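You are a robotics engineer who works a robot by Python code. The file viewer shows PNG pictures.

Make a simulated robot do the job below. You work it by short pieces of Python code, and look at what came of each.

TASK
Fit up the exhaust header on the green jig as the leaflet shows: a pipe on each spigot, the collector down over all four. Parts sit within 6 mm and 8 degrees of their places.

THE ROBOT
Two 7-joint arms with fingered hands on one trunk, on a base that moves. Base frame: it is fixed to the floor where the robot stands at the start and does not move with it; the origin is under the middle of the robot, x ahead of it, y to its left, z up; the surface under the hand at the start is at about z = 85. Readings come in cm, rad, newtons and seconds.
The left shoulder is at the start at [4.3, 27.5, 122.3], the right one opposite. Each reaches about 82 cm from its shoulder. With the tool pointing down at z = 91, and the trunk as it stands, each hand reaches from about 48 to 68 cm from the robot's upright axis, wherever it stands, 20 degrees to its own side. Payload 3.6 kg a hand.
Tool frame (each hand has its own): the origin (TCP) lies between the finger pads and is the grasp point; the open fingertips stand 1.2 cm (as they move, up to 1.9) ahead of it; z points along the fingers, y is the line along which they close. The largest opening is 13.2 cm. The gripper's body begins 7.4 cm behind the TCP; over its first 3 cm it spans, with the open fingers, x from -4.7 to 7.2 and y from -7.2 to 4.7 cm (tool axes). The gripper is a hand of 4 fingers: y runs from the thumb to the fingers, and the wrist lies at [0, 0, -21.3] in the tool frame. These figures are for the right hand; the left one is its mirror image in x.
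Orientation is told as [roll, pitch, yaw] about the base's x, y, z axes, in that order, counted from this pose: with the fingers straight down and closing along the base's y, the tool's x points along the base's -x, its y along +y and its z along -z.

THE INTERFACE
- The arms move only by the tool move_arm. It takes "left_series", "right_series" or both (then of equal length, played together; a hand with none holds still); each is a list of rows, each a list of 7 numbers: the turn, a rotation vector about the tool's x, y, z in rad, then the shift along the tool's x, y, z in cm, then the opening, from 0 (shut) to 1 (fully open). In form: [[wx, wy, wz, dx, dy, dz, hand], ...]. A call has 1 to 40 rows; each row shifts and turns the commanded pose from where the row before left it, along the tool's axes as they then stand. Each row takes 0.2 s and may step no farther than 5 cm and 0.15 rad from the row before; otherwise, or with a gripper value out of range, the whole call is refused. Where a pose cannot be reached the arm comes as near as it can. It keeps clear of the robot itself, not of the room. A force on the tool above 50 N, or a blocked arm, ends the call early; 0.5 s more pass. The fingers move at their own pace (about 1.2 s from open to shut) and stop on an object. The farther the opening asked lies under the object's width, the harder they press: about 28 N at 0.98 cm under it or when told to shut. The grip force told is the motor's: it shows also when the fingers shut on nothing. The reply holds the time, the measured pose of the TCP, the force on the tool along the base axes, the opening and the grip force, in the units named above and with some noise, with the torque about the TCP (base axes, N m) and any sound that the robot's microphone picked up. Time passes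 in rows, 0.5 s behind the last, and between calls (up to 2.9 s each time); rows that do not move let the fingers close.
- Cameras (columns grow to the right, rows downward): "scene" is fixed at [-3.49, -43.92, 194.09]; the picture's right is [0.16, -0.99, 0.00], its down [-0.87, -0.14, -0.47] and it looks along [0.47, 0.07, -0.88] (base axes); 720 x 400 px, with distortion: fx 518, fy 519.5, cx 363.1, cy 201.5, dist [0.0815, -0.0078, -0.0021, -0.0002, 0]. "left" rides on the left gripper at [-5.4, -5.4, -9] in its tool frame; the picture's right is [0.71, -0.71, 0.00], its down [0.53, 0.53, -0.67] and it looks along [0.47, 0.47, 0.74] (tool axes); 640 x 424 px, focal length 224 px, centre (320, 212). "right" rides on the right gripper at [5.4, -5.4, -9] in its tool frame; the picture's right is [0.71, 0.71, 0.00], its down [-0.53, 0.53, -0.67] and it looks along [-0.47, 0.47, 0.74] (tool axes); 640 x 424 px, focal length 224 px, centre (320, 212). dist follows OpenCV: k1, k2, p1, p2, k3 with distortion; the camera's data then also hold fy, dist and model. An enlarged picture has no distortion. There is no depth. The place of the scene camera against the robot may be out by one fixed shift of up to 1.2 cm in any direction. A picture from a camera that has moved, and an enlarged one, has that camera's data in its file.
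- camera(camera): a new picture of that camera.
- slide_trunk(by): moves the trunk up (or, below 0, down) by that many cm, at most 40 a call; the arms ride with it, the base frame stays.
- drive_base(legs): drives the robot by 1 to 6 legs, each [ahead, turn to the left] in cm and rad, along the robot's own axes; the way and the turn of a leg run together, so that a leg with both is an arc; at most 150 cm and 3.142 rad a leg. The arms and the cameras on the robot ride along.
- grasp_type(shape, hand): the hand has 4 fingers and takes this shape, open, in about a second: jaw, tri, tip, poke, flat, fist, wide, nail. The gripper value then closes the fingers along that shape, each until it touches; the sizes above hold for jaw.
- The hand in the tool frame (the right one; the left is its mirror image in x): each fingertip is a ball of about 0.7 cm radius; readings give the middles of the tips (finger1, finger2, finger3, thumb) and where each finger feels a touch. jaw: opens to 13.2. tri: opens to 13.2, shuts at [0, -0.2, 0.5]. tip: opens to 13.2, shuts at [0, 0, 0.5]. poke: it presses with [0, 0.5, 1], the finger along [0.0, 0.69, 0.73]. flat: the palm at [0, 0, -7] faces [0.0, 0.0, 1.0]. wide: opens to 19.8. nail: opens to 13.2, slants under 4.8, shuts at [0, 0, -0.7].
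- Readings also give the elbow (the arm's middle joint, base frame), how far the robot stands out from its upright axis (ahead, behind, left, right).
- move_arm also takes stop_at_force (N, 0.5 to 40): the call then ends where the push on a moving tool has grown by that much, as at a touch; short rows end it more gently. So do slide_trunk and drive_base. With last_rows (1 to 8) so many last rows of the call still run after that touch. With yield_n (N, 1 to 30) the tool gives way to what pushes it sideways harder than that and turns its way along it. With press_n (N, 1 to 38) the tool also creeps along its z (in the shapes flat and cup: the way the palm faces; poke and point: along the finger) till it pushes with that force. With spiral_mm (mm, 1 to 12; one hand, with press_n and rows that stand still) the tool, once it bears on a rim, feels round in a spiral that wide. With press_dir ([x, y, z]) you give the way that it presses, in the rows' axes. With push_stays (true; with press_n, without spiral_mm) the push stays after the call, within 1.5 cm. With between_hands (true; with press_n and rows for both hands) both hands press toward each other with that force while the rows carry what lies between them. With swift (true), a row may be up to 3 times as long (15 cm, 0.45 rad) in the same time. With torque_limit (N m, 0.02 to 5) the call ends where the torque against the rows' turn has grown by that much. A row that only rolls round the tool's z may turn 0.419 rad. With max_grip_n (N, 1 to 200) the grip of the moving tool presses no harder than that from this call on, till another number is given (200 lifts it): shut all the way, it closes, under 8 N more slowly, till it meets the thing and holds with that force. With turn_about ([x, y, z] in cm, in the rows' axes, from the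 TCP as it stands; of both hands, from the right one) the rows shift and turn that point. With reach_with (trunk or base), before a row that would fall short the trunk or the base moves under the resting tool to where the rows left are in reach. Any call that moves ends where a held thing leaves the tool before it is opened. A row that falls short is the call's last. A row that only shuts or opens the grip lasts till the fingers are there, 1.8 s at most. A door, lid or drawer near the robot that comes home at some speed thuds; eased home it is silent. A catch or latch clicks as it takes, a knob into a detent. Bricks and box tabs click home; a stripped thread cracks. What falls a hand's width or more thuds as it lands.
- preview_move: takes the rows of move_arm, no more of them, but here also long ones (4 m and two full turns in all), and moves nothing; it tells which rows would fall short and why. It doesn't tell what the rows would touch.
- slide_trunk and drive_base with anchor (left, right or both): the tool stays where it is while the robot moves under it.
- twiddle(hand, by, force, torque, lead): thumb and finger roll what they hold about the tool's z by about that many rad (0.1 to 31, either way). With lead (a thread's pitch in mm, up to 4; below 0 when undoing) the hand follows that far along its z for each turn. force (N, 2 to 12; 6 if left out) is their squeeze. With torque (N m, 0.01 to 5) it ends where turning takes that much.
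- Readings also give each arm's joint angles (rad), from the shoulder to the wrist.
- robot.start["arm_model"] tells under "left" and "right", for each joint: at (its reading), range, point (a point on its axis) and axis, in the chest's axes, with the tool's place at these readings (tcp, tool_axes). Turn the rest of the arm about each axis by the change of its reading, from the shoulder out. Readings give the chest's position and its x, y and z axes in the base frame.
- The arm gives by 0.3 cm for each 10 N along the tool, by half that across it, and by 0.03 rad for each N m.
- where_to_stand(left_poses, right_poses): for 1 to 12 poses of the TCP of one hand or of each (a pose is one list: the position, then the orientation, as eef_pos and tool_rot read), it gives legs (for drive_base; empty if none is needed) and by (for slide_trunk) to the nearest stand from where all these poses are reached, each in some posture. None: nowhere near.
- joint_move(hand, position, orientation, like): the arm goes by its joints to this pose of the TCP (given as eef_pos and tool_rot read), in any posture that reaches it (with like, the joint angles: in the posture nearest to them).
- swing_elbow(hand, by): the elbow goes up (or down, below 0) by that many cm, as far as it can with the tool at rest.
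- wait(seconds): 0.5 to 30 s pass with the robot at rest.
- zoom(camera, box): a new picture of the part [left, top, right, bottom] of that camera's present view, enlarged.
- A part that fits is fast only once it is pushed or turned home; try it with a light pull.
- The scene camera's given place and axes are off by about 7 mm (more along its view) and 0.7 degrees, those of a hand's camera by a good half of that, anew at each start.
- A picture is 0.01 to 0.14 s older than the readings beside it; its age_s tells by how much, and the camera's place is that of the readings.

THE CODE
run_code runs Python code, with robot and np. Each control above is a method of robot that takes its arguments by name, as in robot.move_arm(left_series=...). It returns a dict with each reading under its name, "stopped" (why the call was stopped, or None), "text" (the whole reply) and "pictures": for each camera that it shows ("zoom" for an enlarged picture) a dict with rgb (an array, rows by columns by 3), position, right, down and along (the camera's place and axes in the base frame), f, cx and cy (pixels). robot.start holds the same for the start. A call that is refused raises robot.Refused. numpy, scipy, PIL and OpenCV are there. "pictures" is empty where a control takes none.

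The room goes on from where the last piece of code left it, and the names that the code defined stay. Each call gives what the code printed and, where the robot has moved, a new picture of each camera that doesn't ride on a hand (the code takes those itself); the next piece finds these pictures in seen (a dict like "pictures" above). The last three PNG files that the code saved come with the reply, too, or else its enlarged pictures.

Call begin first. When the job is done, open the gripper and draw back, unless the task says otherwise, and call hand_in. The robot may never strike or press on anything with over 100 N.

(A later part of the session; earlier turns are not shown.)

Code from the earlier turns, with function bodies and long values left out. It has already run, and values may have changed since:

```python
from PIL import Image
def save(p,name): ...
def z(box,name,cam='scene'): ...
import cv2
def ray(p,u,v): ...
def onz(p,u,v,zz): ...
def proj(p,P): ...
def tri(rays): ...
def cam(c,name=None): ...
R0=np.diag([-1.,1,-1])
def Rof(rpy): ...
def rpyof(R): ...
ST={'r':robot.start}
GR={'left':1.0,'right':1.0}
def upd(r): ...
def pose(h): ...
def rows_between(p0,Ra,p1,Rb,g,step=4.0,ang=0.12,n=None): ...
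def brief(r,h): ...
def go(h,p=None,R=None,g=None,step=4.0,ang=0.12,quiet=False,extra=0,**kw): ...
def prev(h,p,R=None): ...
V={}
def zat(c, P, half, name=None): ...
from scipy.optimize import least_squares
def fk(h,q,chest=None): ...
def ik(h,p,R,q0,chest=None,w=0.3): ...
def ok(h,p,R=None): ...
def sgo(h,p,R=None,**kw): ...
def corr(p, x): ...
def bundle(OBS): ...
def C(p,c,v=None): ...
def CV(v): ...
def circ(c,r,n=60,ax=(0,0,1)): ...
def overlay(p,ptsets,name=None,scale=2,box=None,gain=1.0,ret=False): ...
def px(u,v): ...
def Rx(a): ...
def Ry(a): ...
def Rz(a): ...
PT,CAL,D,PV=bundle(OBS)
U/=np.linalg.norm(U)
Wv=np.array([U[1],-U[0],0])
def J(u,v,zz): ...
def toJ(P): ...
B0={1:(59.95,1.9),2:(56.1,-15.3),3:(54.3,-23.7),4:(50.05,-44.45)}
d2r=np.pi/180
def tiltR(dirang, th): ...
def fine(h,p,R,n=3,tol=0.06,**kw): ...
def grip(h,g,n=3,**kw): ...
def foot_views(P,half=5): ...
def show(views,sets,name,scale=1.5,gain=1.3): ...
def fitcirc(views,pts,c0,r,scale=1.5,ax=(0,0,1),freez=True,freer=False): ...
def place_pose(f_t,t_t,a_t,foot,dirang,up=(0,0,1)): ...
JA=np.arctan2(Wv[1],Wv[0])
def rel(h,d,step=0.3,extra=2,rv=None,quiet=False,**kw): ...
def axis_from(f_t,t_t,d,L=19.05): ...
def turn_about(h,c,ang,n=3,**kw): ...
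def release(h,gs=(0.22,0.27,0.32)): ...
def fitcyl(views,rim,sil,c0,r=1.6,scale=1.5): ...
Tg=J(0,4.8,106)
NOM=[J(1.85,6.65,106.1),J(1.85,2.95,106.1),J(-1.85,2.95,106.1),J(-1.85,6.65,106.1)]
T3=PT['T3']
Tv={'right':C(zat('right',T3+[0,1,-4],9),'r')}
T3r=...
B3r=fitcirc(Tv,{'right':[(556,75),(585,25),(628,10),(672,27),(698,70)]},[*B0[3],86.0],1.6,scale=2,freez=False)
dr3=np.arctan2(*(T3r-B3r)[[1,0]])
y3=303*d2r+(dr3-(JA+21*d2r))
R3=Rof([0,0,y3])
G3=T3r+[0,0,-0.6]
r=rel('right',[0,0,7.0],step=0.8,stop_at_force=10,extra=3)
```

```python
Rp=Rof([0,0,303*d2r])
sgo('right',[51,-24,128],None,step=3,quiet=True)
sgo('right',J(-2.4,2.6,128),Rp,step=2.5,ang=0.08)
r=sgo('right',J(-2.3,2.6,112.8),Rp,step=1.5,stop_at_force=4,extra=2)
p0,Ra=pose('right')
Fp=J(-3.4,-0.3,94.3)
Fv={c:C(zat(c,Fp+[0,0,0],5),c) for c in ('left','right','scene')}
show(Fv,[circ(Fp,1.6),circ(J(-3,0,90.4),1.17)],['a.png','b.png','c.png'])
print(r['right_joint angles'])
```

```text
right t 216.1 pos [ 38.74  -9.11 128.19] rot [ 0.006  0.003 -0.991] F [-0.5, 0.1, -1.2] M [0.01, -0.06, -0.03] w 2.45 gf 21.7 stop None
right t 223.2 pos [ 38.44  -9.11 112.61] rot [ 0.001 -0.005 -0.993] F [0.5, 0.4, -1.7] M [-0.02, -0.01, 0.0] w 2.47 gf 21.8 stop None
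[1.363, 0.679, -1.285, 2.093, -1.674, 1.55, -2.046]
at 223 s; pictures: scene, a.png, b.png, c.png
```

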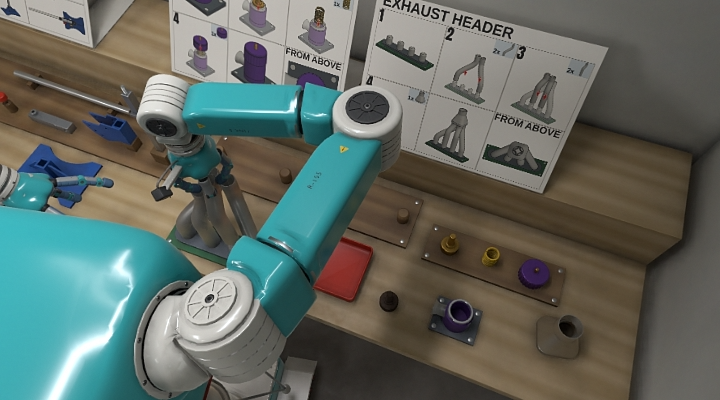

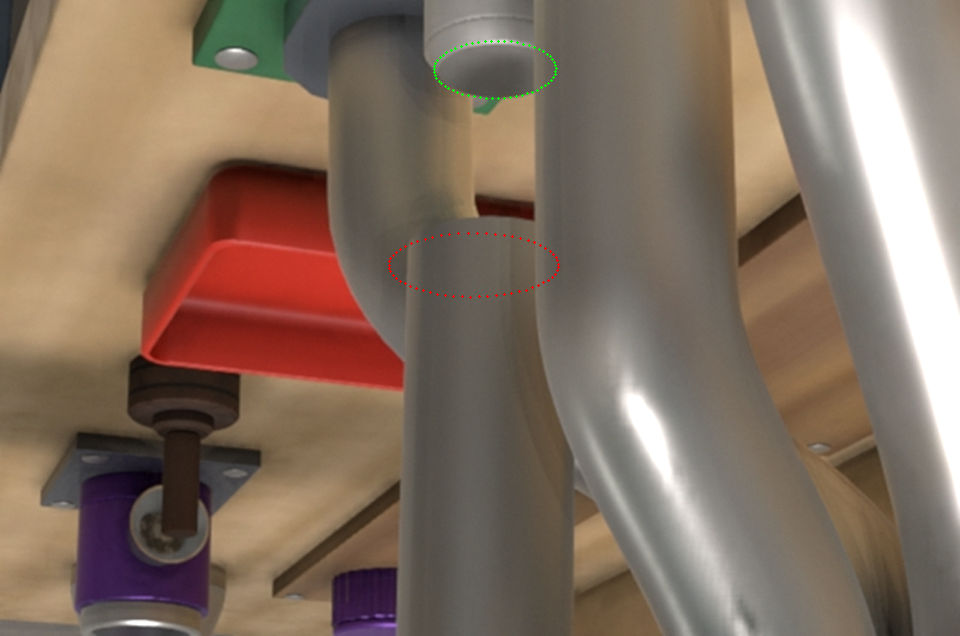

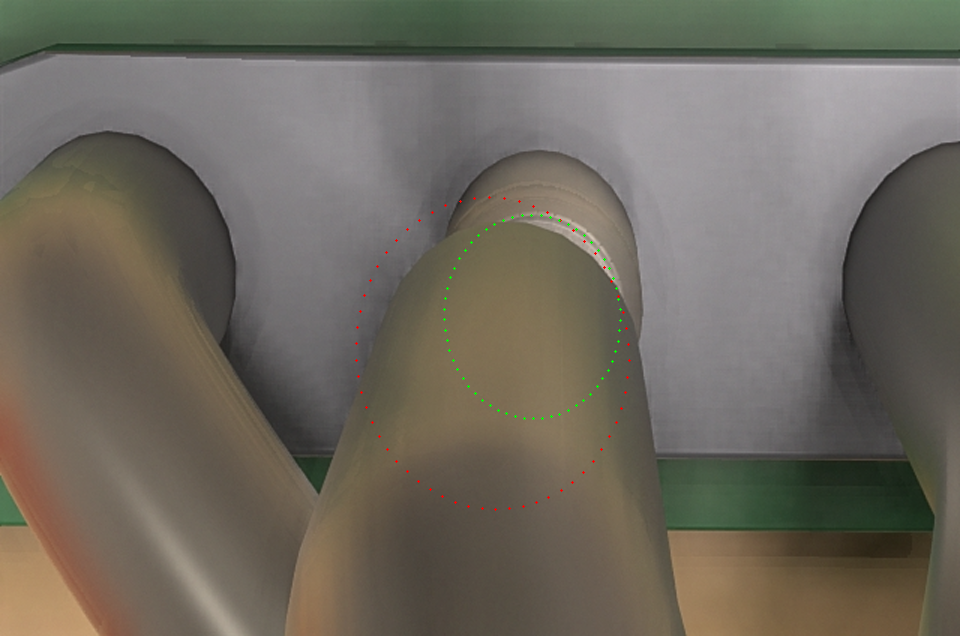

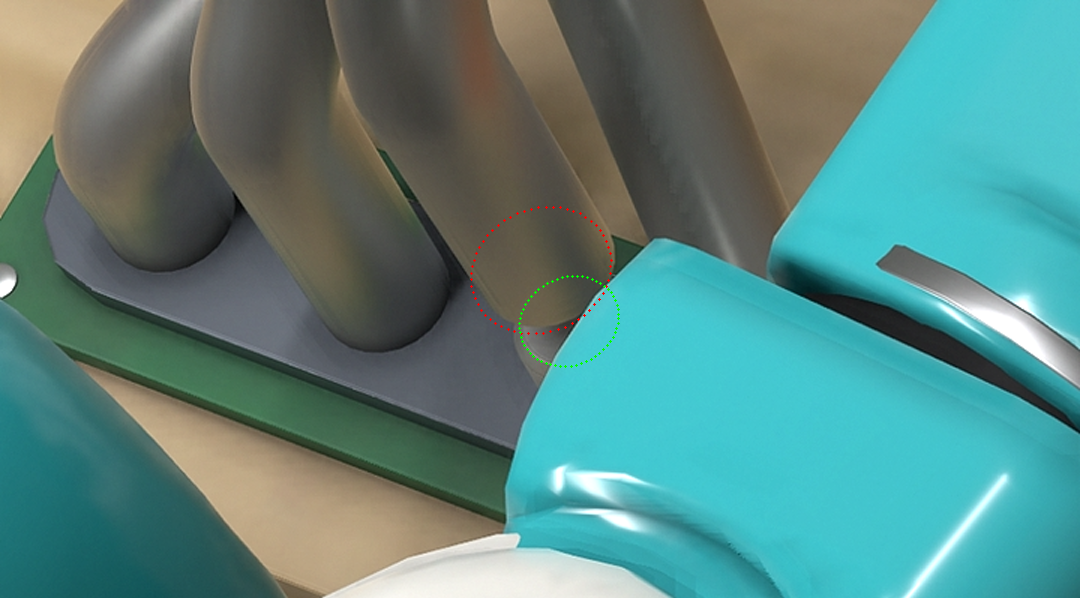

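```python
F,ax=fitcyl(Fv,{'left':[(408,243),(440,224),(490,216),(530,220)],'right':[(405,278),(450,236),(510,222),(570,240),(615,285),(636,335)],'scene':[(495,312),(540,327),(580,316),(613,262)]},
 {'left':[(405,330),(398,620),(573,500),(572,620)],'scene':[(365,125),(465,270),(510,62),(602,218)],'right':[(368,355),(322,490),(648,410),(670,550)]},Fp)
p0,Ra=pose('right');f_t=Ra.T@(F-p0);a_t=Ra.T@ax
t_t=np.array([0.15,0.22,-0.65])
w=t_t-f_t;print(f_t,a_t,w@a_t,np.linalg.norm(w-(w@a_t)*a_t))
p,R=place_pose(f_t,t_t,a_t,J(-3,0,91.3),JA+20.5*d2r);print(p,rpyof(R)/d2r,toJ(p+R@t_t))
```

```text
J [-3.250e+00 -1.000e-02  9.401e+01] tilt u,v deg 0.52 -1.42 res [-0.02 -0.05 -0.01  0.   -0.04 -0.    0.02  0.03  0.03  0.02 -0.02  0.03
  0.08  0.01 -0.03 -0.04 -0.02 -0.02  0.04 -0.03  0.01  0.03  0.   -0.01
  0.   -0.01]
[ 1.24606712 -2.27441093 18.58935807] [ 0.01896123 -0.01008926 -0.99976931] 19.188970242915374 3.059373923917151
[ 38.90966204  -8.93011816 109.83849564] [ -0.57818581   1.08646373 -53.0332646 ] [ -1.92858467   2.86563047 110.48897024]
at 223 s; pictures: none, as the robot has not moved
```

```python
p,R=place_pose(f_t,t_t,a_t,J(-3,0,91.3),JA+19.5*d2r)
go('right',p,R,step=0.8,ang=0.03,stop_at_force=4,extra=2)
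p0,Ra=pose('right');Fp=p0+Ra@f_t;print(toJ(Fp))
Fv={c:C(zat(c,Fp,5),c) for c in ('left','right')}
show(Fv,[circ(J(-3,0,Fp[2]),1.6),circ(J(-3,0,87.05),1.42)],['a.png','b.png','c.png'])
```

```text
right t 225.2 pos [ 39.05  -8.86 109.9 ] rot [-0.011  0.022 -0.952] F [0.2, -0.2, -1.3] M [0.0, -0.08, -0.01] w 2.47 gf 21.7 stop None
[-2.80184363e+00  4.93532981e-02  9.13686880e+01]
at 225 s; pictures: scene, a.png, b.png
```

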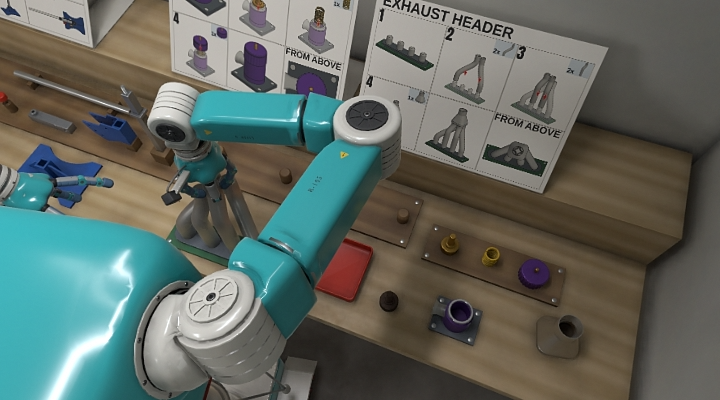

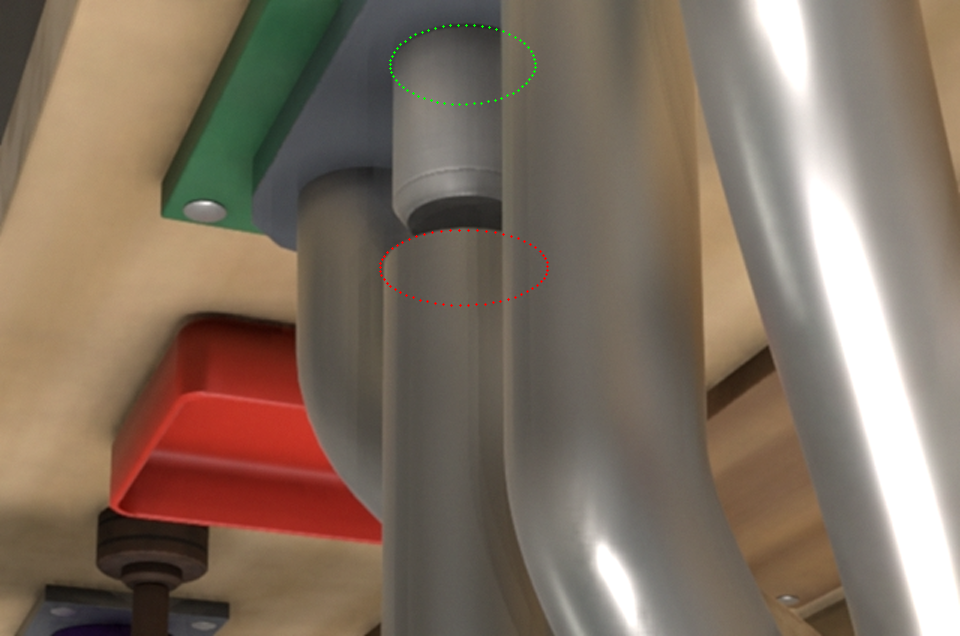

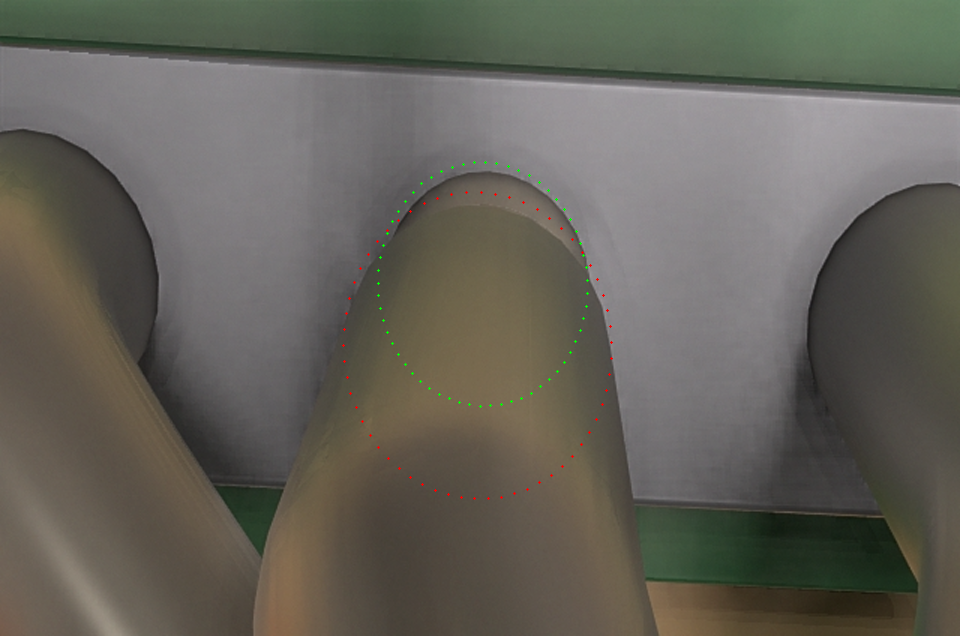

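```python
for dz in (1.5,1.2,1.0):
    r=rel('right',[0,0,-dz],step=0.2,extra=3,stop_at_force=4)
    p0,Ra=pose('right');print('   foot',np.round(toJ(p0+Ra@f_t),2))
    if r['stopped']:break
print(r['right_fingertips'],r.get('right_touch'))
zat('left',J(-3,0,88.5),5,'a.png');zat('scene',J(0,5,106),6,'b.png');zat('right',J(0,5,106),8,'c.png')
```

```text
right t 227.9 pos [ 38.83  -8.86 108.52] rot [-0.009  0.022 -0.952] F [-0.1, 0.4, -3.3] M [0.03, -0.08, -0.01] w 2.55 gf 22.1 stop None
   meanF [-0.06, 0.04, -2.14]
   foot [-2.82 -0.14 89.98]
right t 230.4 pos [ 38.96  -8.86 107.21] rot [-0.009  0.022 -0.952] F [0.6, 0.4, -3.1] M [0.0, -0.07, 0.0] w 2.54 gf 21.8 stop None
   meanF [0.16, -0.05, -2.56]
   foot [-2.790e+00 -1.000e-02  8.867e+01]
right t 232.5 pos [ 38.94  -8.73 106.18] rot [-0.009  0.022 -0.952] F [0.1, -0.3, -1.7] M [0.02, -0.05, -0.03] w 2.54 gf 21.5 stop None
   meanF [0.17, -0.18, -2.25]
   foot [-2.670e+00 -6.000e-02  8.764e+01]
[[1.98, -0.04, 0.48], [0.02, 2.27, 0.54], [-1.78, -0.13, 0.41], [0.02, -1.69, 0.49]] [[1.71, 0.13, 0.46], [0.14, 1.92, 0.53], [-1.41, 0.11, 0.45], [0.09, -1.35, 0.52]]
at 232 s; pictures: scene, a.png, b.png, c.png
```

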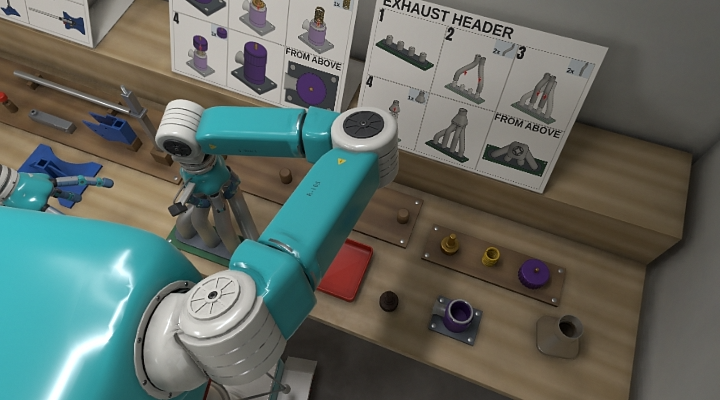

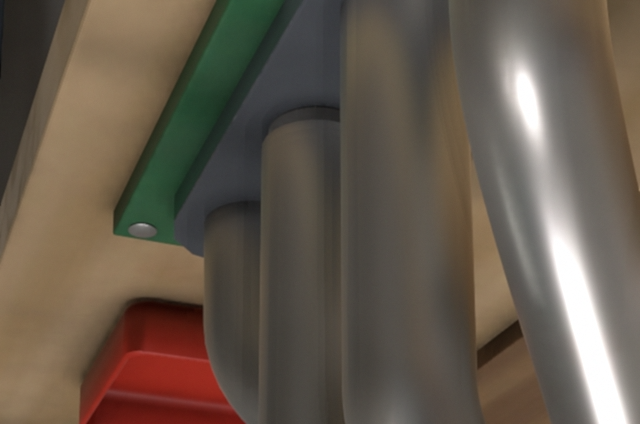

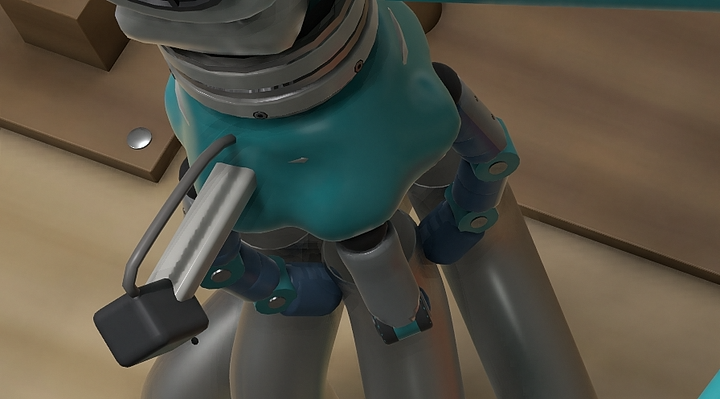

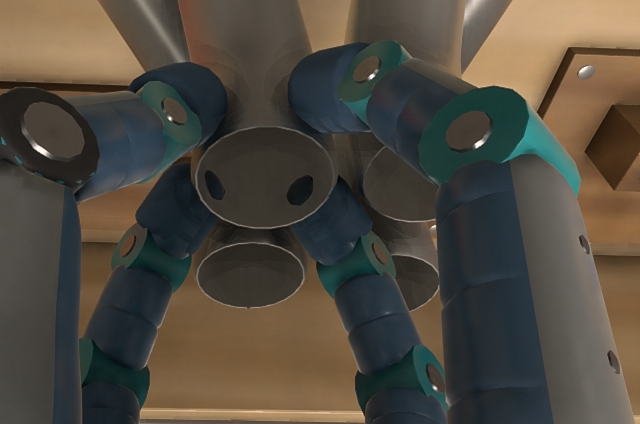

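```python
r=rel('right',[0,0,-0.15],step=0.15,extra=2,stop_at_force=3)
release('right',(0.22,0.25,0.28))
rel('right',[0,0,3],step=0.5,stop_at_force=4)
GR['right']=1.0
rel('right',[0,0,3],step=1.0)
sgo('right',J(0,8,113),[0,0,303*d2r],extra=2)
Tg=J(0,4.8,106)
Tv={'right':C(zat('right',Tg,7),'r'),'scene':C(zat('scene',Tg,6),'s')}
NOM=[J(1.85,6.65,106.2),J(1.85,2.95,106.2),J(-1.85,2.95,106.2),J(-1.85,6.65,106.2)]
show(Tv,[circ(n,1.47) for n in NOM],['a.png','b.png','c.png'])
zat('left',J(0,0,88.5),7,'c.png')
```

```text
right t 233.8 pos [ 38.83  -8.89 106.13] rot [-0.009  0.022 -0.952] F [-1.0, -0.1, -2.5] M [0.01, -0.05, -0.04] w 2.46 gf 22.1 stop None
   meanF [0.14, 0.02, -2.36]
right t 236.6 pos [ 38.81  -8.9  106.15] rot [-0.011  0.022 -0.952] F [1.0, 0.3, -0.2] M [-0.03, 0.01, 0.03] w 3.6 gf 0.0 stop None
[[2.49, 0.0, 0.41], [-0.02, 2.59, 0.57], [-2.55, 0.0, 0.45], [0.01, -2.44, 0.57]] [None, [0.0, 2.03, 0.58], None, None]
right t 238.4 pos [ 38.74  -8.9  109.11] rot [-0.012  0.019 -0.948] F [0.2, 0.8, -1.1] M [0.01, 0.02, -0.05] w 3.67 gf 0.1 stop None
   meanF [0.09, 0.15, -0.44]
right t 239.7 pos [ 38.79  -8.9  112.2 ] rot [-0.012  0.019 -0.948] F [-0.1, -1.0, 0.0] M [0.02, -0.03, -0.02] w 13.11 gf 0.0 stop None
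   meanF [0.19, 0.14, -0.02]
right t 240.6 pos [ 44.48  -7.89 112.86] rot [-0.002 -0.002 -0.997] F [-0.5, -0.2, 0.4] M [-0.03, -0.03, 0.02] w 13.11 gf 0.1 stop None
at 241 s; pictures: scene, a.png, b.png, c.png
```

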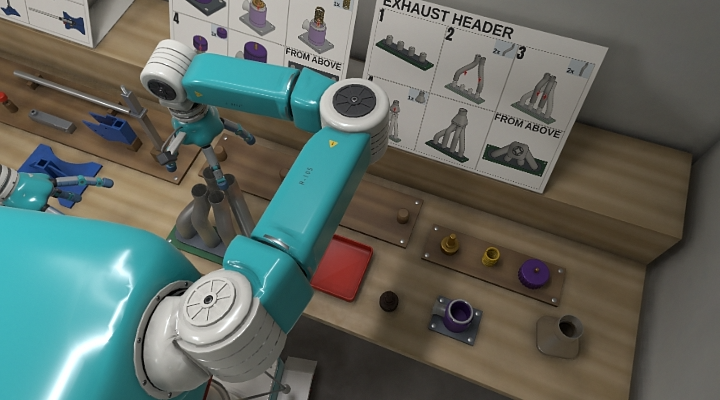

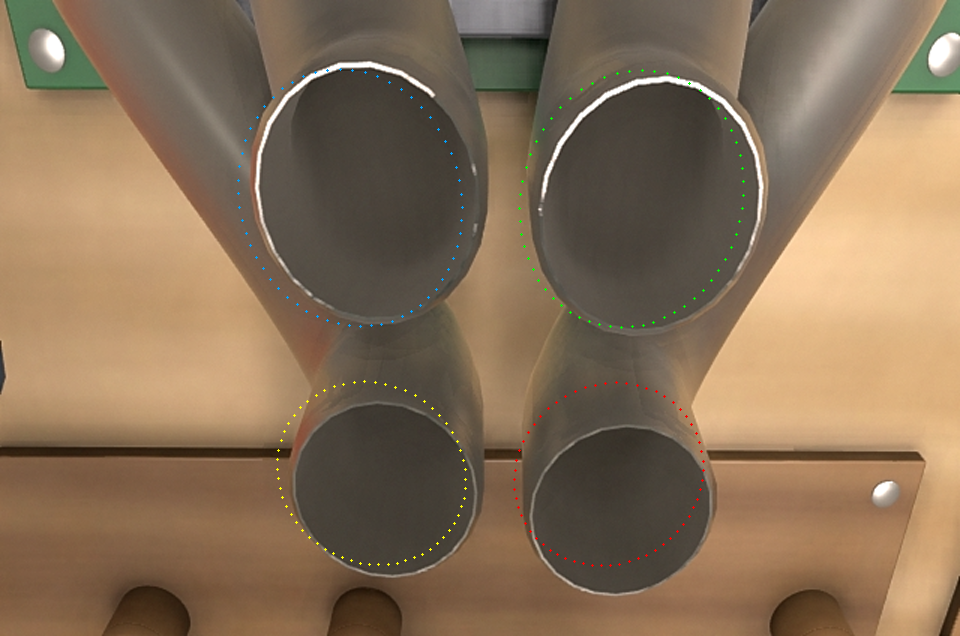

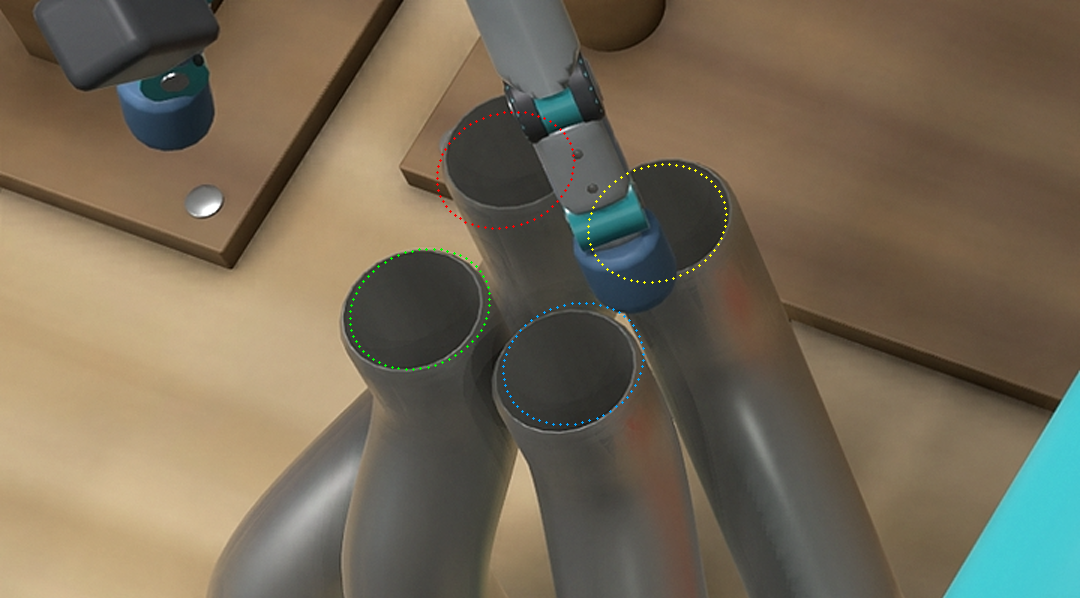

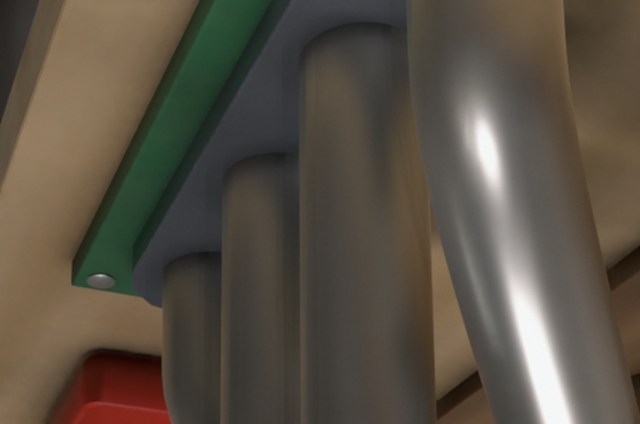

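```python
def autorim(p,c,r=1.45,zfix=True,iters=3,name=None):
    # find the edge from the dark bore to the lighter rim along radial lines
    g=cv2.GaussianBlur(np.asarray(p['rgb']).astype(np.float32).mean(2),(0,0),0.8)
    from scipy.ndimage import map_coordinates
    c=np.array(c,float);t=np.linspace(0,2*np.pi,72,endpoint=False)
    E=np.stack([np.cos(t),np.sin(t),0*t],1)
    for it in range(iters):
        w=0.35 if it==0 else 0.12
        rs=np.linspace(r-w,r+w,41);pts=[]
        for e in E:
            uv=proj(p,c+np.outer(rs,e))
            v=map_coordinates(g,[uv[:,1],uv[:,0]],order=1,mode='nearest');d=np.gradient(v)
            k=np.argmax(d>0.55*d.max()) if d.max()>0 else 0
            while k<40 and d[k+1]>d[k]:k+=1
            pts.append((c+rs[k]*e)[:2])
        pts=np.array(pts)
        s=least_squares(lambda x:np.linalg.norm(pts-x[:2],axis=1)-x[2],[c[0],c[1],r],loss='cauchy',f_scale=0.02)
        c[:2]=s.x[:2];r=s.x[2]
    return c,r,float(np.mean(np.abs(s.fun)<0.03))
guess=[J(2.1,7.25,106.0),J(2.05,2.95,106.2),J(-1.7,2.85,106.2),J(-1.65,6.9,106.0)]
def tops(views,guess):
    res={}
    for k,p in views.items():
        res[k]=[]
        for g in guess:
            c,r,q=autorim(p,g);res[k].append(c);print(k,np.round(toJ(c),2),round(r,2),round(q,2))
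    return res
res=tops(Tv,guess)
```

```text
right [  2.12   7.32 106.  ] 1.42 1.0
right [  2.11   3.02 106.2 ] 1.42 0.85
right [ -1.61   2.88 106.2 ] 1.42 0.79
right [ -1.68   6.99 106.  ] 1.42 0.99
scene [  2.1    7.21 106.  ] 1.4 0.6
scene [  2.01   2.86 106.2 ] 1.44 0.93
scene [ -1.77   2.72 106.2 ] 1.43 0.97
scene [ -1.8    6.92 106.  ] 1.42 0.58
at 241 s; pictures: none, as the robot has not moved
```

```python
e=(U+Wv)/np.sqrt(2)
P1=J(2.1,7.28,106.0)
Rn=Rof([0,0,303*d2r])
r=grip('right',0.8,n=3);rho=r['right_fingertips'][1][1]
Cn=P1+e*(2.3+0.55-rho);Cn[2]=109
sgo('right',Cn,Rn,step=1.5);Cn[2]=105.3
go('right',Cn,Rn,step=0.6,stop_at_force=3,extra=2)
def meas1(g):
    p=C(zat('right',J(0,4.8,106),7),'r');c,rr,q=autorim(p,g);return c,q,p
c,q,p=meas1(P1);print(np.round(toJ(c),2),q)
p0,Ra=pose('right');tip=p0+Ra@np.array(ST['r']['right_fingertips'][1]);print('tip',np.round(toJ(tip),2),np.linalg.norm((tip-c)[:2]))
save(p,'a.png')
```

```text
right t 242.4 pos [ 44.48  -7.89 112.85] rot [ 0.    -0.002 -0.997] F [0.2, 0.2, -0.9] M [0.03, 0.01, -0.01] w 10.36 gf 0.1 stop None
[[5.9, -0.02, 0.45], [0.03, 5.87, 0.47], [-5.88, 0.05, 0.66], [-0.05, -5.91, 0.5]]
right t 243.6 pos [ 41.59  -7.12 108.98] rot [ 0.001  0.004 -0.996] F [0.0, 0.5, 0.0] M [-0.01, 0.02, -0.02] w 10.42 gf 0.0 stop None
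right t 245.6 pos [ 41.68  -7.44 105.41] rot [-0.003  0.    -0.992] F [0.0, -0.6, 0.3] M [0.0, -0.01, 0.02] w 10.42 gf 0.1 stop None
[  2.07   7.28 106.  ] 0.8472222222222222
tip [  4.03   9.33 104.92] 2.8378733710966495
at 246 s; pictures: scene, a.png
```

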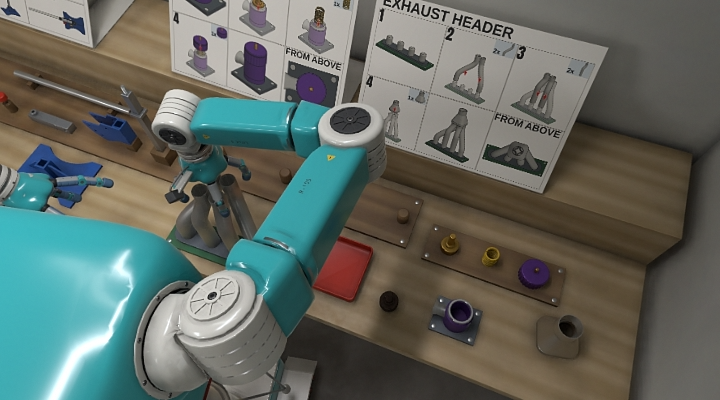

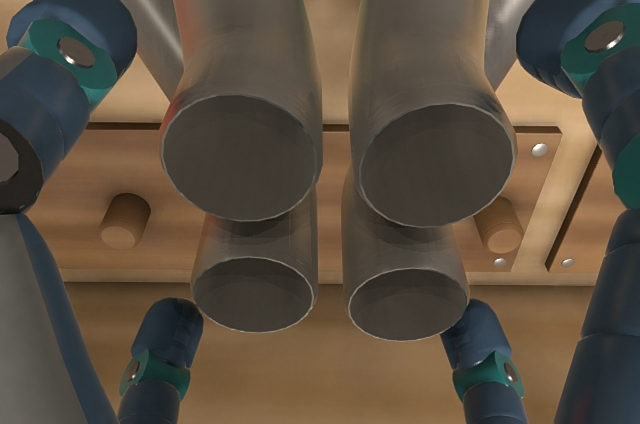

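```python
c0=c.copy()
for i,s in enumerate([0.5,0.2,0.15,0.15,0.12]):
    r=rel('right',-e*s,step=0.1,stop_at_force=3,quiet=True)
    c,q,p=meas1(c)
    p0,Ra=pose('right');tip=p0+Ra@np.array(r['right_fingertips'][1])
    print(np.round(toJ(c),2),round(q,2),'moved',round((c0-c)@e,2),'gap',round(np.linalg.norm((tip-c)[:2])-2.3,2),r.get('right_mean force'),r.get('right_touch'),r['stopped'])
    if (c0-c)@e>0.42 or r['stopped']:break
rel('right',e*0.8,step=0.15,quiet=True)
c,q,p=meas1(c);print(np.round(toJ(c),2),q)
res=tops({'right':p},[c,*guess[1:]])
save(p,'a.png')
```

```text
[  2.13   7.2  106.  ] 0.86 moved 0.02 gap -0.05 [0.09, 0.09, 0.09] None None
[  1.8    7.15 106.  ] 0.89 moved 0.28 gap 0.09 [0.16, -0.01, -0.35] None None
[  1.79   7.15 106.  ] 0.89 moved 0.29 gap 0.07 [0.47, -0.18, -0.05] None None
[  1.84   6.86 106.  ] 0.92 moved 0.46 gap 0.21 [0.17, -0.24, -0.27] None None
[  1.73   6.83 106.  ] 0.8333333333333334
right [  1.73   6.83 106.  ] 1.39 0.83
right [  1.94   2.82 106.2 ] 1.39 0.99
right [ -1.71   2.68 106.2 ] 1.39 0.9
right [ -1.78   6.75 106.  ] 1.38 0.92
at 253 s; pictures: scene, a.png
```

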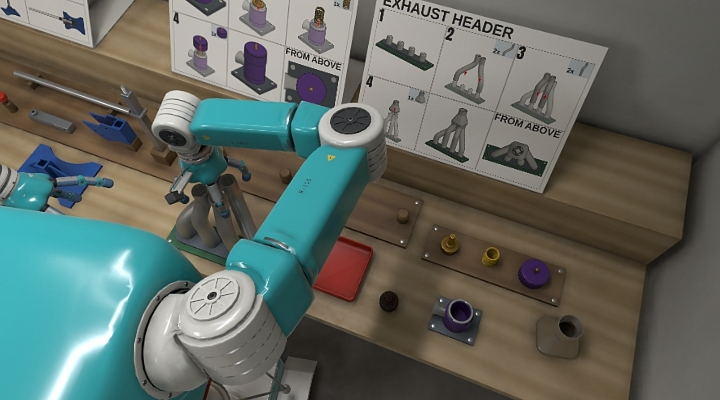

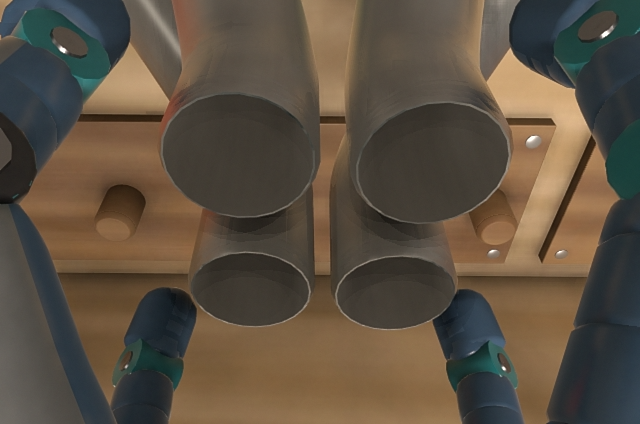

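```python
rel('right',[0,0,9],step=1.5,stop_at_force=4)
V['s_col']=z([500,295,620,362],'a.png')
Image.fromarray(cv2.resize(np.clip(np.asarray(V['s_col']['rgb'])*1.7,0,255).astype('uint8'),None,fx=1.5,fy=1.5,interpolation=cv2.INTER_CUBIC)).save('a.png')
Image.fromarray(cv2.resize(np.clip(np.asarray(V['r9_col']['rgb'])*1.5,0,255).astype('uint8'),None,fx=1.5,fy=1.5,interpolation=cv2.INTER_CUBIC)).save('b.png')
```

```text
right t 256.8 pos [ 41.46  -7.6  114.3 ] rot [-0.003  0.    -0.992] F [0.0, -0.9, -0.3] M [-0.01, 0.0, -0.01] w 10.42 gf 0.1 stop None
   meanF [-0.03, -0.14, -0.02]
at 257 s; pictures: scene, a.png, b.png
```

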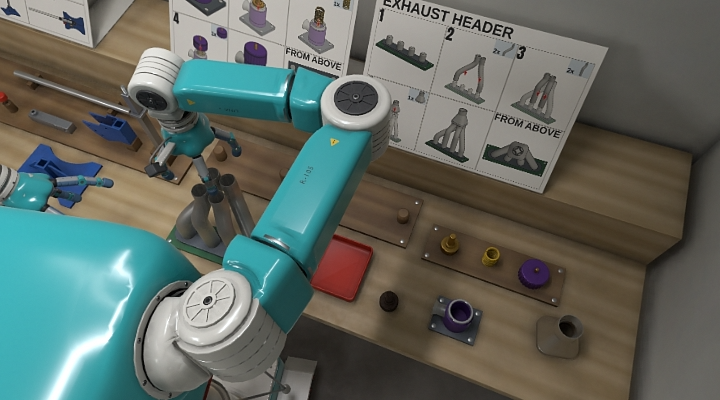

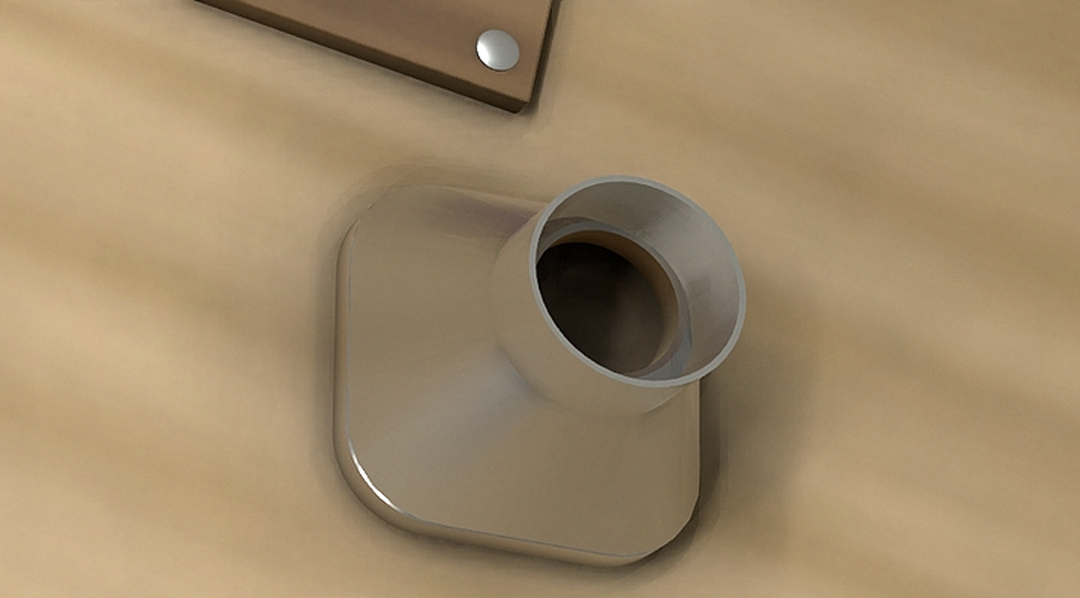

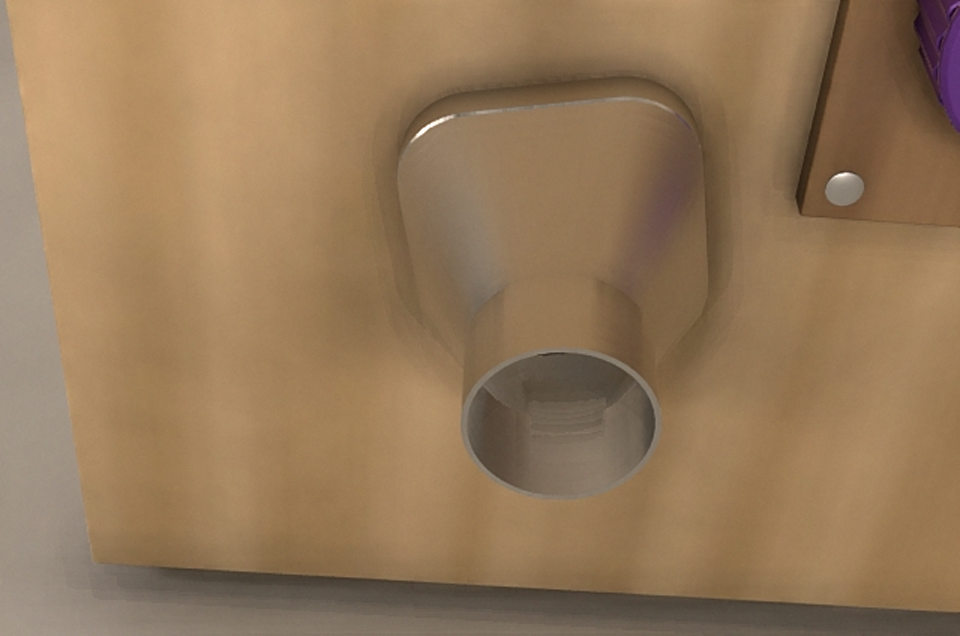

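```python
Cv={'s':C(V['s_col'],'s'),'r':C(V['r9_col'],'r')}
N=fitcirc(Cv,{'s':[(529,255),(620,175),(746,300),(655,388),(560,345),(705,205)],'r':[(461,425),(560,348),(661,422),(565,499),(490,372),(635,472)]},[27,-78,94],2.33,freer=True)
# skirt edges on the bench
a,b=onz(Cv['r'],470/1.5,90/1.5,85.0),onz(Cv['r'],620/1.5,76/1.5,85.0);print(a,b,np.degrees(np.arctan2(*(b-a)[[1,0]])))
a,b=onz(Cv['s'],333/1.5,440/1.5,85.0),onz(Cv['s'],336/1.5,270/1.5,85.0);print(a,b,np.degrees(np.arctan2(*(b-a)[[1,0]])))
a,b=onz(Cv['s'],430/1.5,536/1.5,85.0),onz(Cv['s'],600/1.5,566/1.5,85.0);print(a,b,np.degrees(np.arctan2(*(b-a)[[1,0]])))
def rsq(c,yaw,h=3.97,rc=2.1,n=12):
    P=[]
    for k in range(4):
        an=k*np.pi/2;cc=Rz(an)@np.array([h-rc,h-rc,0])
        for t in np.linspace(0,np.pi/2,n): P.append(cc+rc*np.array([np.cos(an+t),np.sin(an+t),0]))
        for t in np.linspace(1,-1,n)[1:-1]: P.append(Rz(an)@np.array([t*(h-rc),h,0]))
    return np.array(c)+np.array(P)@Rz(yaw).T
for ch in ([5,0,135.7],[5,0,128],[5,0,122]):
    q,e_,m=ik('right',np.array([N[0],N[1],N[2]-1]),[0,0,200*d2r],ST['r']['right_joint angles'],chest=ch);print(ch,np.round(q,2),round(e_,2),round(m,2))
```

```text
fit [ 28.7  -78.93  93.6    2.33] J [-72.78   7.43  93.6 ] res [ 2.1 -2.8 -3.   3.   5.4 -0.7 -3.6 -2.7  3.1  1.5 -4.7  2.4]
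[ 27.09688491 -74.76095937  85.        ] [ 30.95018267 -74.87129474  85.        ] -1.6401597539511765
[ 26.48272918 -74.78954715  85.        ] [ 30.51168332 -74.8379973   85.        ] -0.6889765367059835
[ 24.62780849 -76.99706603  85.        ] [ 24.56295335 -80.83047684  85.        ] -90.96925985441774
[5, 0, 135.7] [ 0.23  1.28 -0.67  0.57 -1.35  1.1  -2.78] 0.01 0.22
[5, 0, 128] [ 0.07  1.5  -0.55  0.87 -1.3   1.16 -2.64] 0.0 0.36
[5, 0, 122] [-0.03  1.64 -0.45  0.97 -1.23  1.22 -2.6 ] 0.0 0.4
at 257 s; pictures: none, as the robot has not moved
```

```python
Rc=Rof([0,0,134*d2r])
sgo('right',[41,-22,118],[0,0,215*d2r],g=0.62,quiet=True)
sgo('right',[36,-55,113],Rc,quiet=True)
print(ok('right',N+[0,0,-1],Rc))
sgo('right',[N[0],N[1],106],Rc,quiet=True)
sgo('right',N+[0,0,4.5],Rc,step=2,extra=2)
print(ST['r']['right_joint angles'],ok('right',N+[0,0,-1.2],Rc))
Cv={'right':C(zat('right',N+[0,0,-3],9),'r')}
show(Cv,[circ(N,2.33),rsq([N[0],N[1],85.1],-1*d2r)],['a.png'],scale=2)
```

```text
True
right t 265.9 pos [ 28.76 -79.04  98.39] rot [-2.000e-03  2.000e-03  2.337e+00] F [-0.3, -0.2, -0.2] M [0.03, -0.01, -0.02] w 8.2 gf 0.0 stop None
[0.576, 1.574, -1.539, 0.836, -0.74, 0.941, -1.653] True
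at 266 s; pictures: scene, a.png
```

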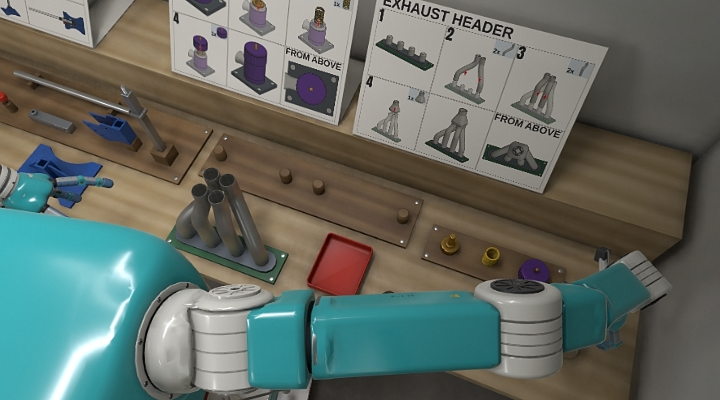

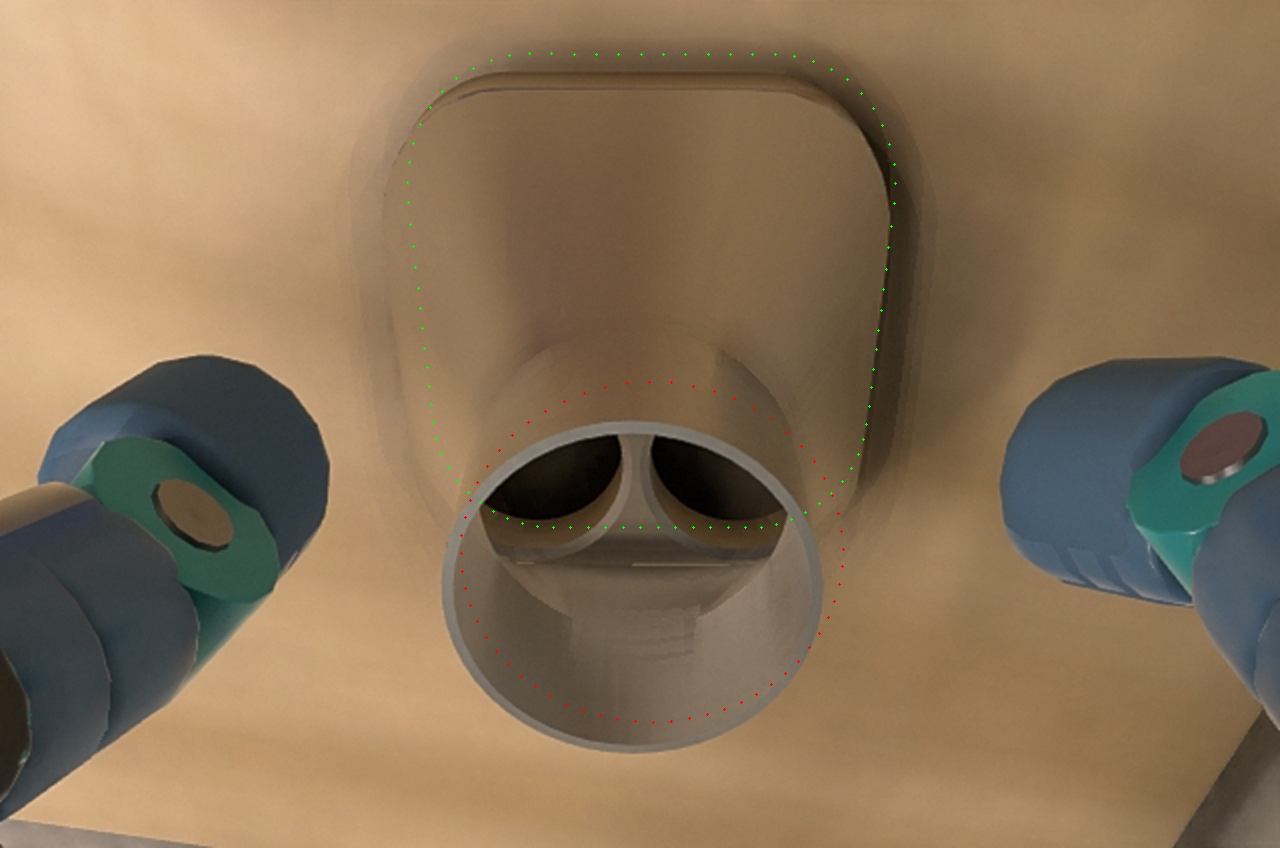

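```python
Nr=fitcirc(Cv,{'right':[(442,580),(635,420),(823,590),(630,753),(505,465),(765,468),(495,703),(770,705)]},[N[0],N[1],93.75],2.33,scale=2,freez=False)
Nr2=fitcirc(Cv,{'right':[(442,580),(635,420),(823,590),(630,753),(505,465),(765,468),(495,703),(770,705)]},[N[0],N[1],93.75],2.33,scale=2,freez=True)
Gc=Nr+[0,0,-0.75]
r=go('right',Gc,Rc,step=1.0,stop_at_force=5,extra=1)
r=grip('right',0.0,n=5,max_grip_n=28);print(r.get('right_touch'))
rel('right',[0,0,1.5],step=0.4,stop_at_force=12)
r=rel('right',[0,0,7.0],step=1.0,stop_at_force=10,extra=3)
print(r['right_fingertips'],r.get('right_touch'))
cam('right','a.png')
```

```text
fit [ 28.3  -78.69  93.75   2.33] J [-72.63   7.    93.75] res [ 1.   1.1  0.5  0.6 -0.1  0.7  1.5  1.4]
fit [ 28.37 -78.69  93.89   2.33] J [-72.62   7.07  93.89] res [ 0.1  0.6 -0.4 -0.4 -0.7  0.1  0.5  0.3]
right t 269.0 pos [ 28.05 -78.72  92.86] rot [ 0.005 -0.005  2.34 ] F [-0.7, -0.4, -0.1] M [0.02, 0.02, 0.01] w 8.2 gf 0.0 stop None
right t 271.5 pos [ 28.22 -78.8   92.83] rot [ 0.005 -0.005  2.34 ] F [-0.3, 0.3, -0.1] M [0.01, 0.01, 0.01] w 4.24 gf 28.1 stop None
[[2.92, 0.07, 0.52], [0.06, 2.2, 0.45], [-2.23, -0.01, 0.43], [-0.02, -2.9, 0.55]]
[[2.66, 0.02, 0.52], [0.02, 1.94, 0.44], [-1.84, 0.02, 0.49], [0.04, -2.6, 0.51]]
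right t 272.9 pos [ 28.07 -78.58  94.44] rot [ 0.005 -0.005  2.34 ] F [0.4, -0.9, -3.8] M [0.02, -0.01, 0.0] w 4.24 gf 27.6 stop None
   meanF [0.36, 0.1, -2.94]
right t 276.8 pos [ 28.07 -78.77 101.43] rot [ 0.005 -0.007  2.34 ] F [0.6, -0.5, -3.7] M [0.05, 0.02, 0.0] w 4.24 gf 28.4 stop None
   meanF [-0.09, 0.06, -2.75]
[[2.92, 0.07, 0.52], [0.06, 2.2, 0.45], [-2.23, -0.01, 0.43], [0.0, -2.87, 0.46]] [[2.62, 0.0, 0.53], [0.03, 1.85, 0.39], [-1.85, -0.04, 0.56], [-0.01, -2.59, 0.37]]
at 277 s; pictures: scene, a.png
```

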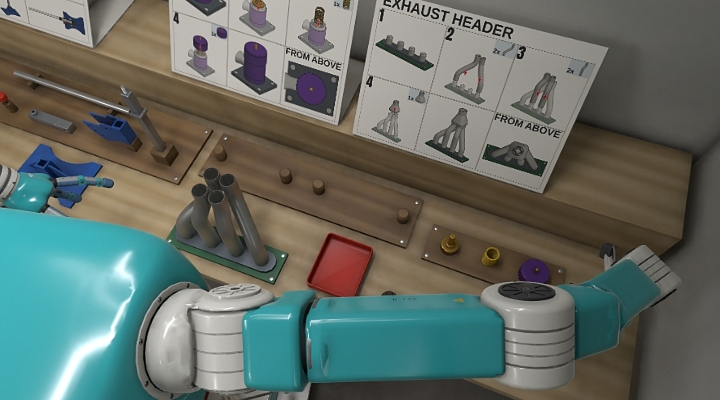

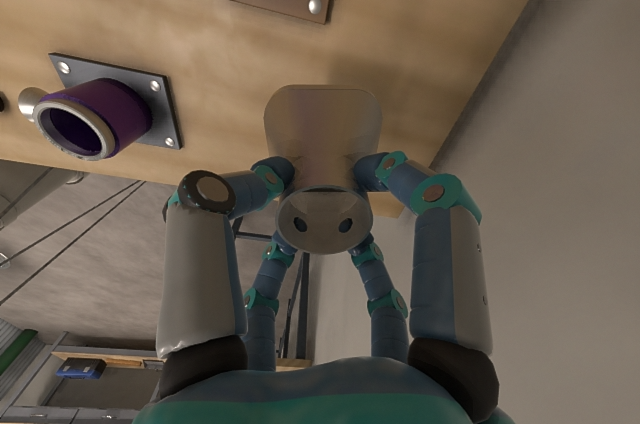

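```python
Rp=Rof([0,0,123*d2r])
sgo('right',[29,-74,116],None,step=3,quiet=True)
sgo('right',[38,-40,126],Rp,step=3,quiet=True)
sgo('right',J(0,4.8,126),Rp,step=3,extra=2)
sgo('left',[38,13,105],Rz(0.0)@Rx(-0.95)@Rof([0,0,2.36]),step=2,ang=0.08)
cam('left','a.png')
q=zat('left',J(0,4.8,119),7,'b.png')
print(ST['r']['left_joint angles'])
```

```text
right t 285.6 pos [ 40.9   -7.13 125.86] rot [-1.000e-03 -6.000e-03  2.148e+00] F [0.8, -0.7, -3.0] M [0.06, 0.05, -0.01] w 4.24 gf 27.9 stop None
left t 287.1 pos [ 37.71  12.84 105.17] rot [0.787 0.608 2.622] F [0.1, -1.0, 0.5] M [-0.02, -0.01, -0.04] w 13.19 gf 0.1 stop None
[0.747, 1.164, -1.255, 2.101, -1.253, 0.49, 1.363]
at 287 s; pictures: scene, a.png, b.png
```

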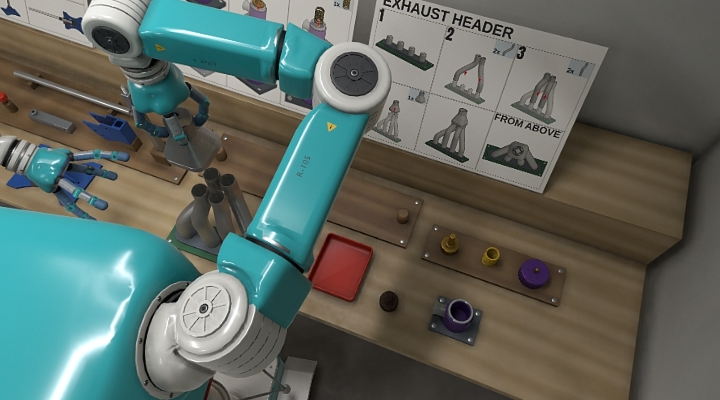

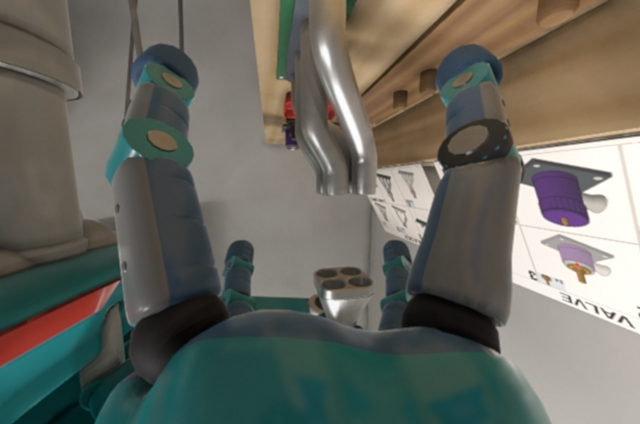

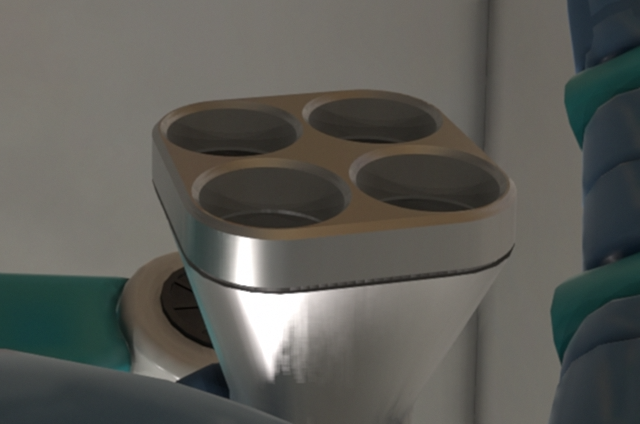

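```python
p0,Ra=pose('right')
c_t=np.array([0.37,-0.36,7.8])
def colmodel(c,R,a=1.85,rs=1.82):
    # R: columns u,v,up
    so=np.vstack([circ([0,0,0],rs,36)+[sx*a,sy*a,0] for sx in(1,-1) for sy in (1,-1)])
    return [np.array(c)+so@R.T, np.array(c)+rsq([0,0,0],0)@R.T, np.array(c)+rsq([0,0,1.2],0)@R.T, np.array(c)+circ([0,0,8.8],2.33)@R.T]
Mc=Ra.T@(Ra@R0.T@Rz(-123*d2r)@Rz(JA))  # collector axes in the tool frame
c=p0+Ra@c_t;Rcw=Ra@Mc
Cv={'left':C(zat('left',c,6),'l'),'right':C(zat('right',c+[0,0,4],7),'r'),'scene':C(zat('scene',c,6),'s')}
show(Cv,colmodel(c,Rcw),['a.png','b.png','c.png'],scale=2,gain=1.6)
```

```text
at 287 s; pictures: a.png, b.png, c.png
```

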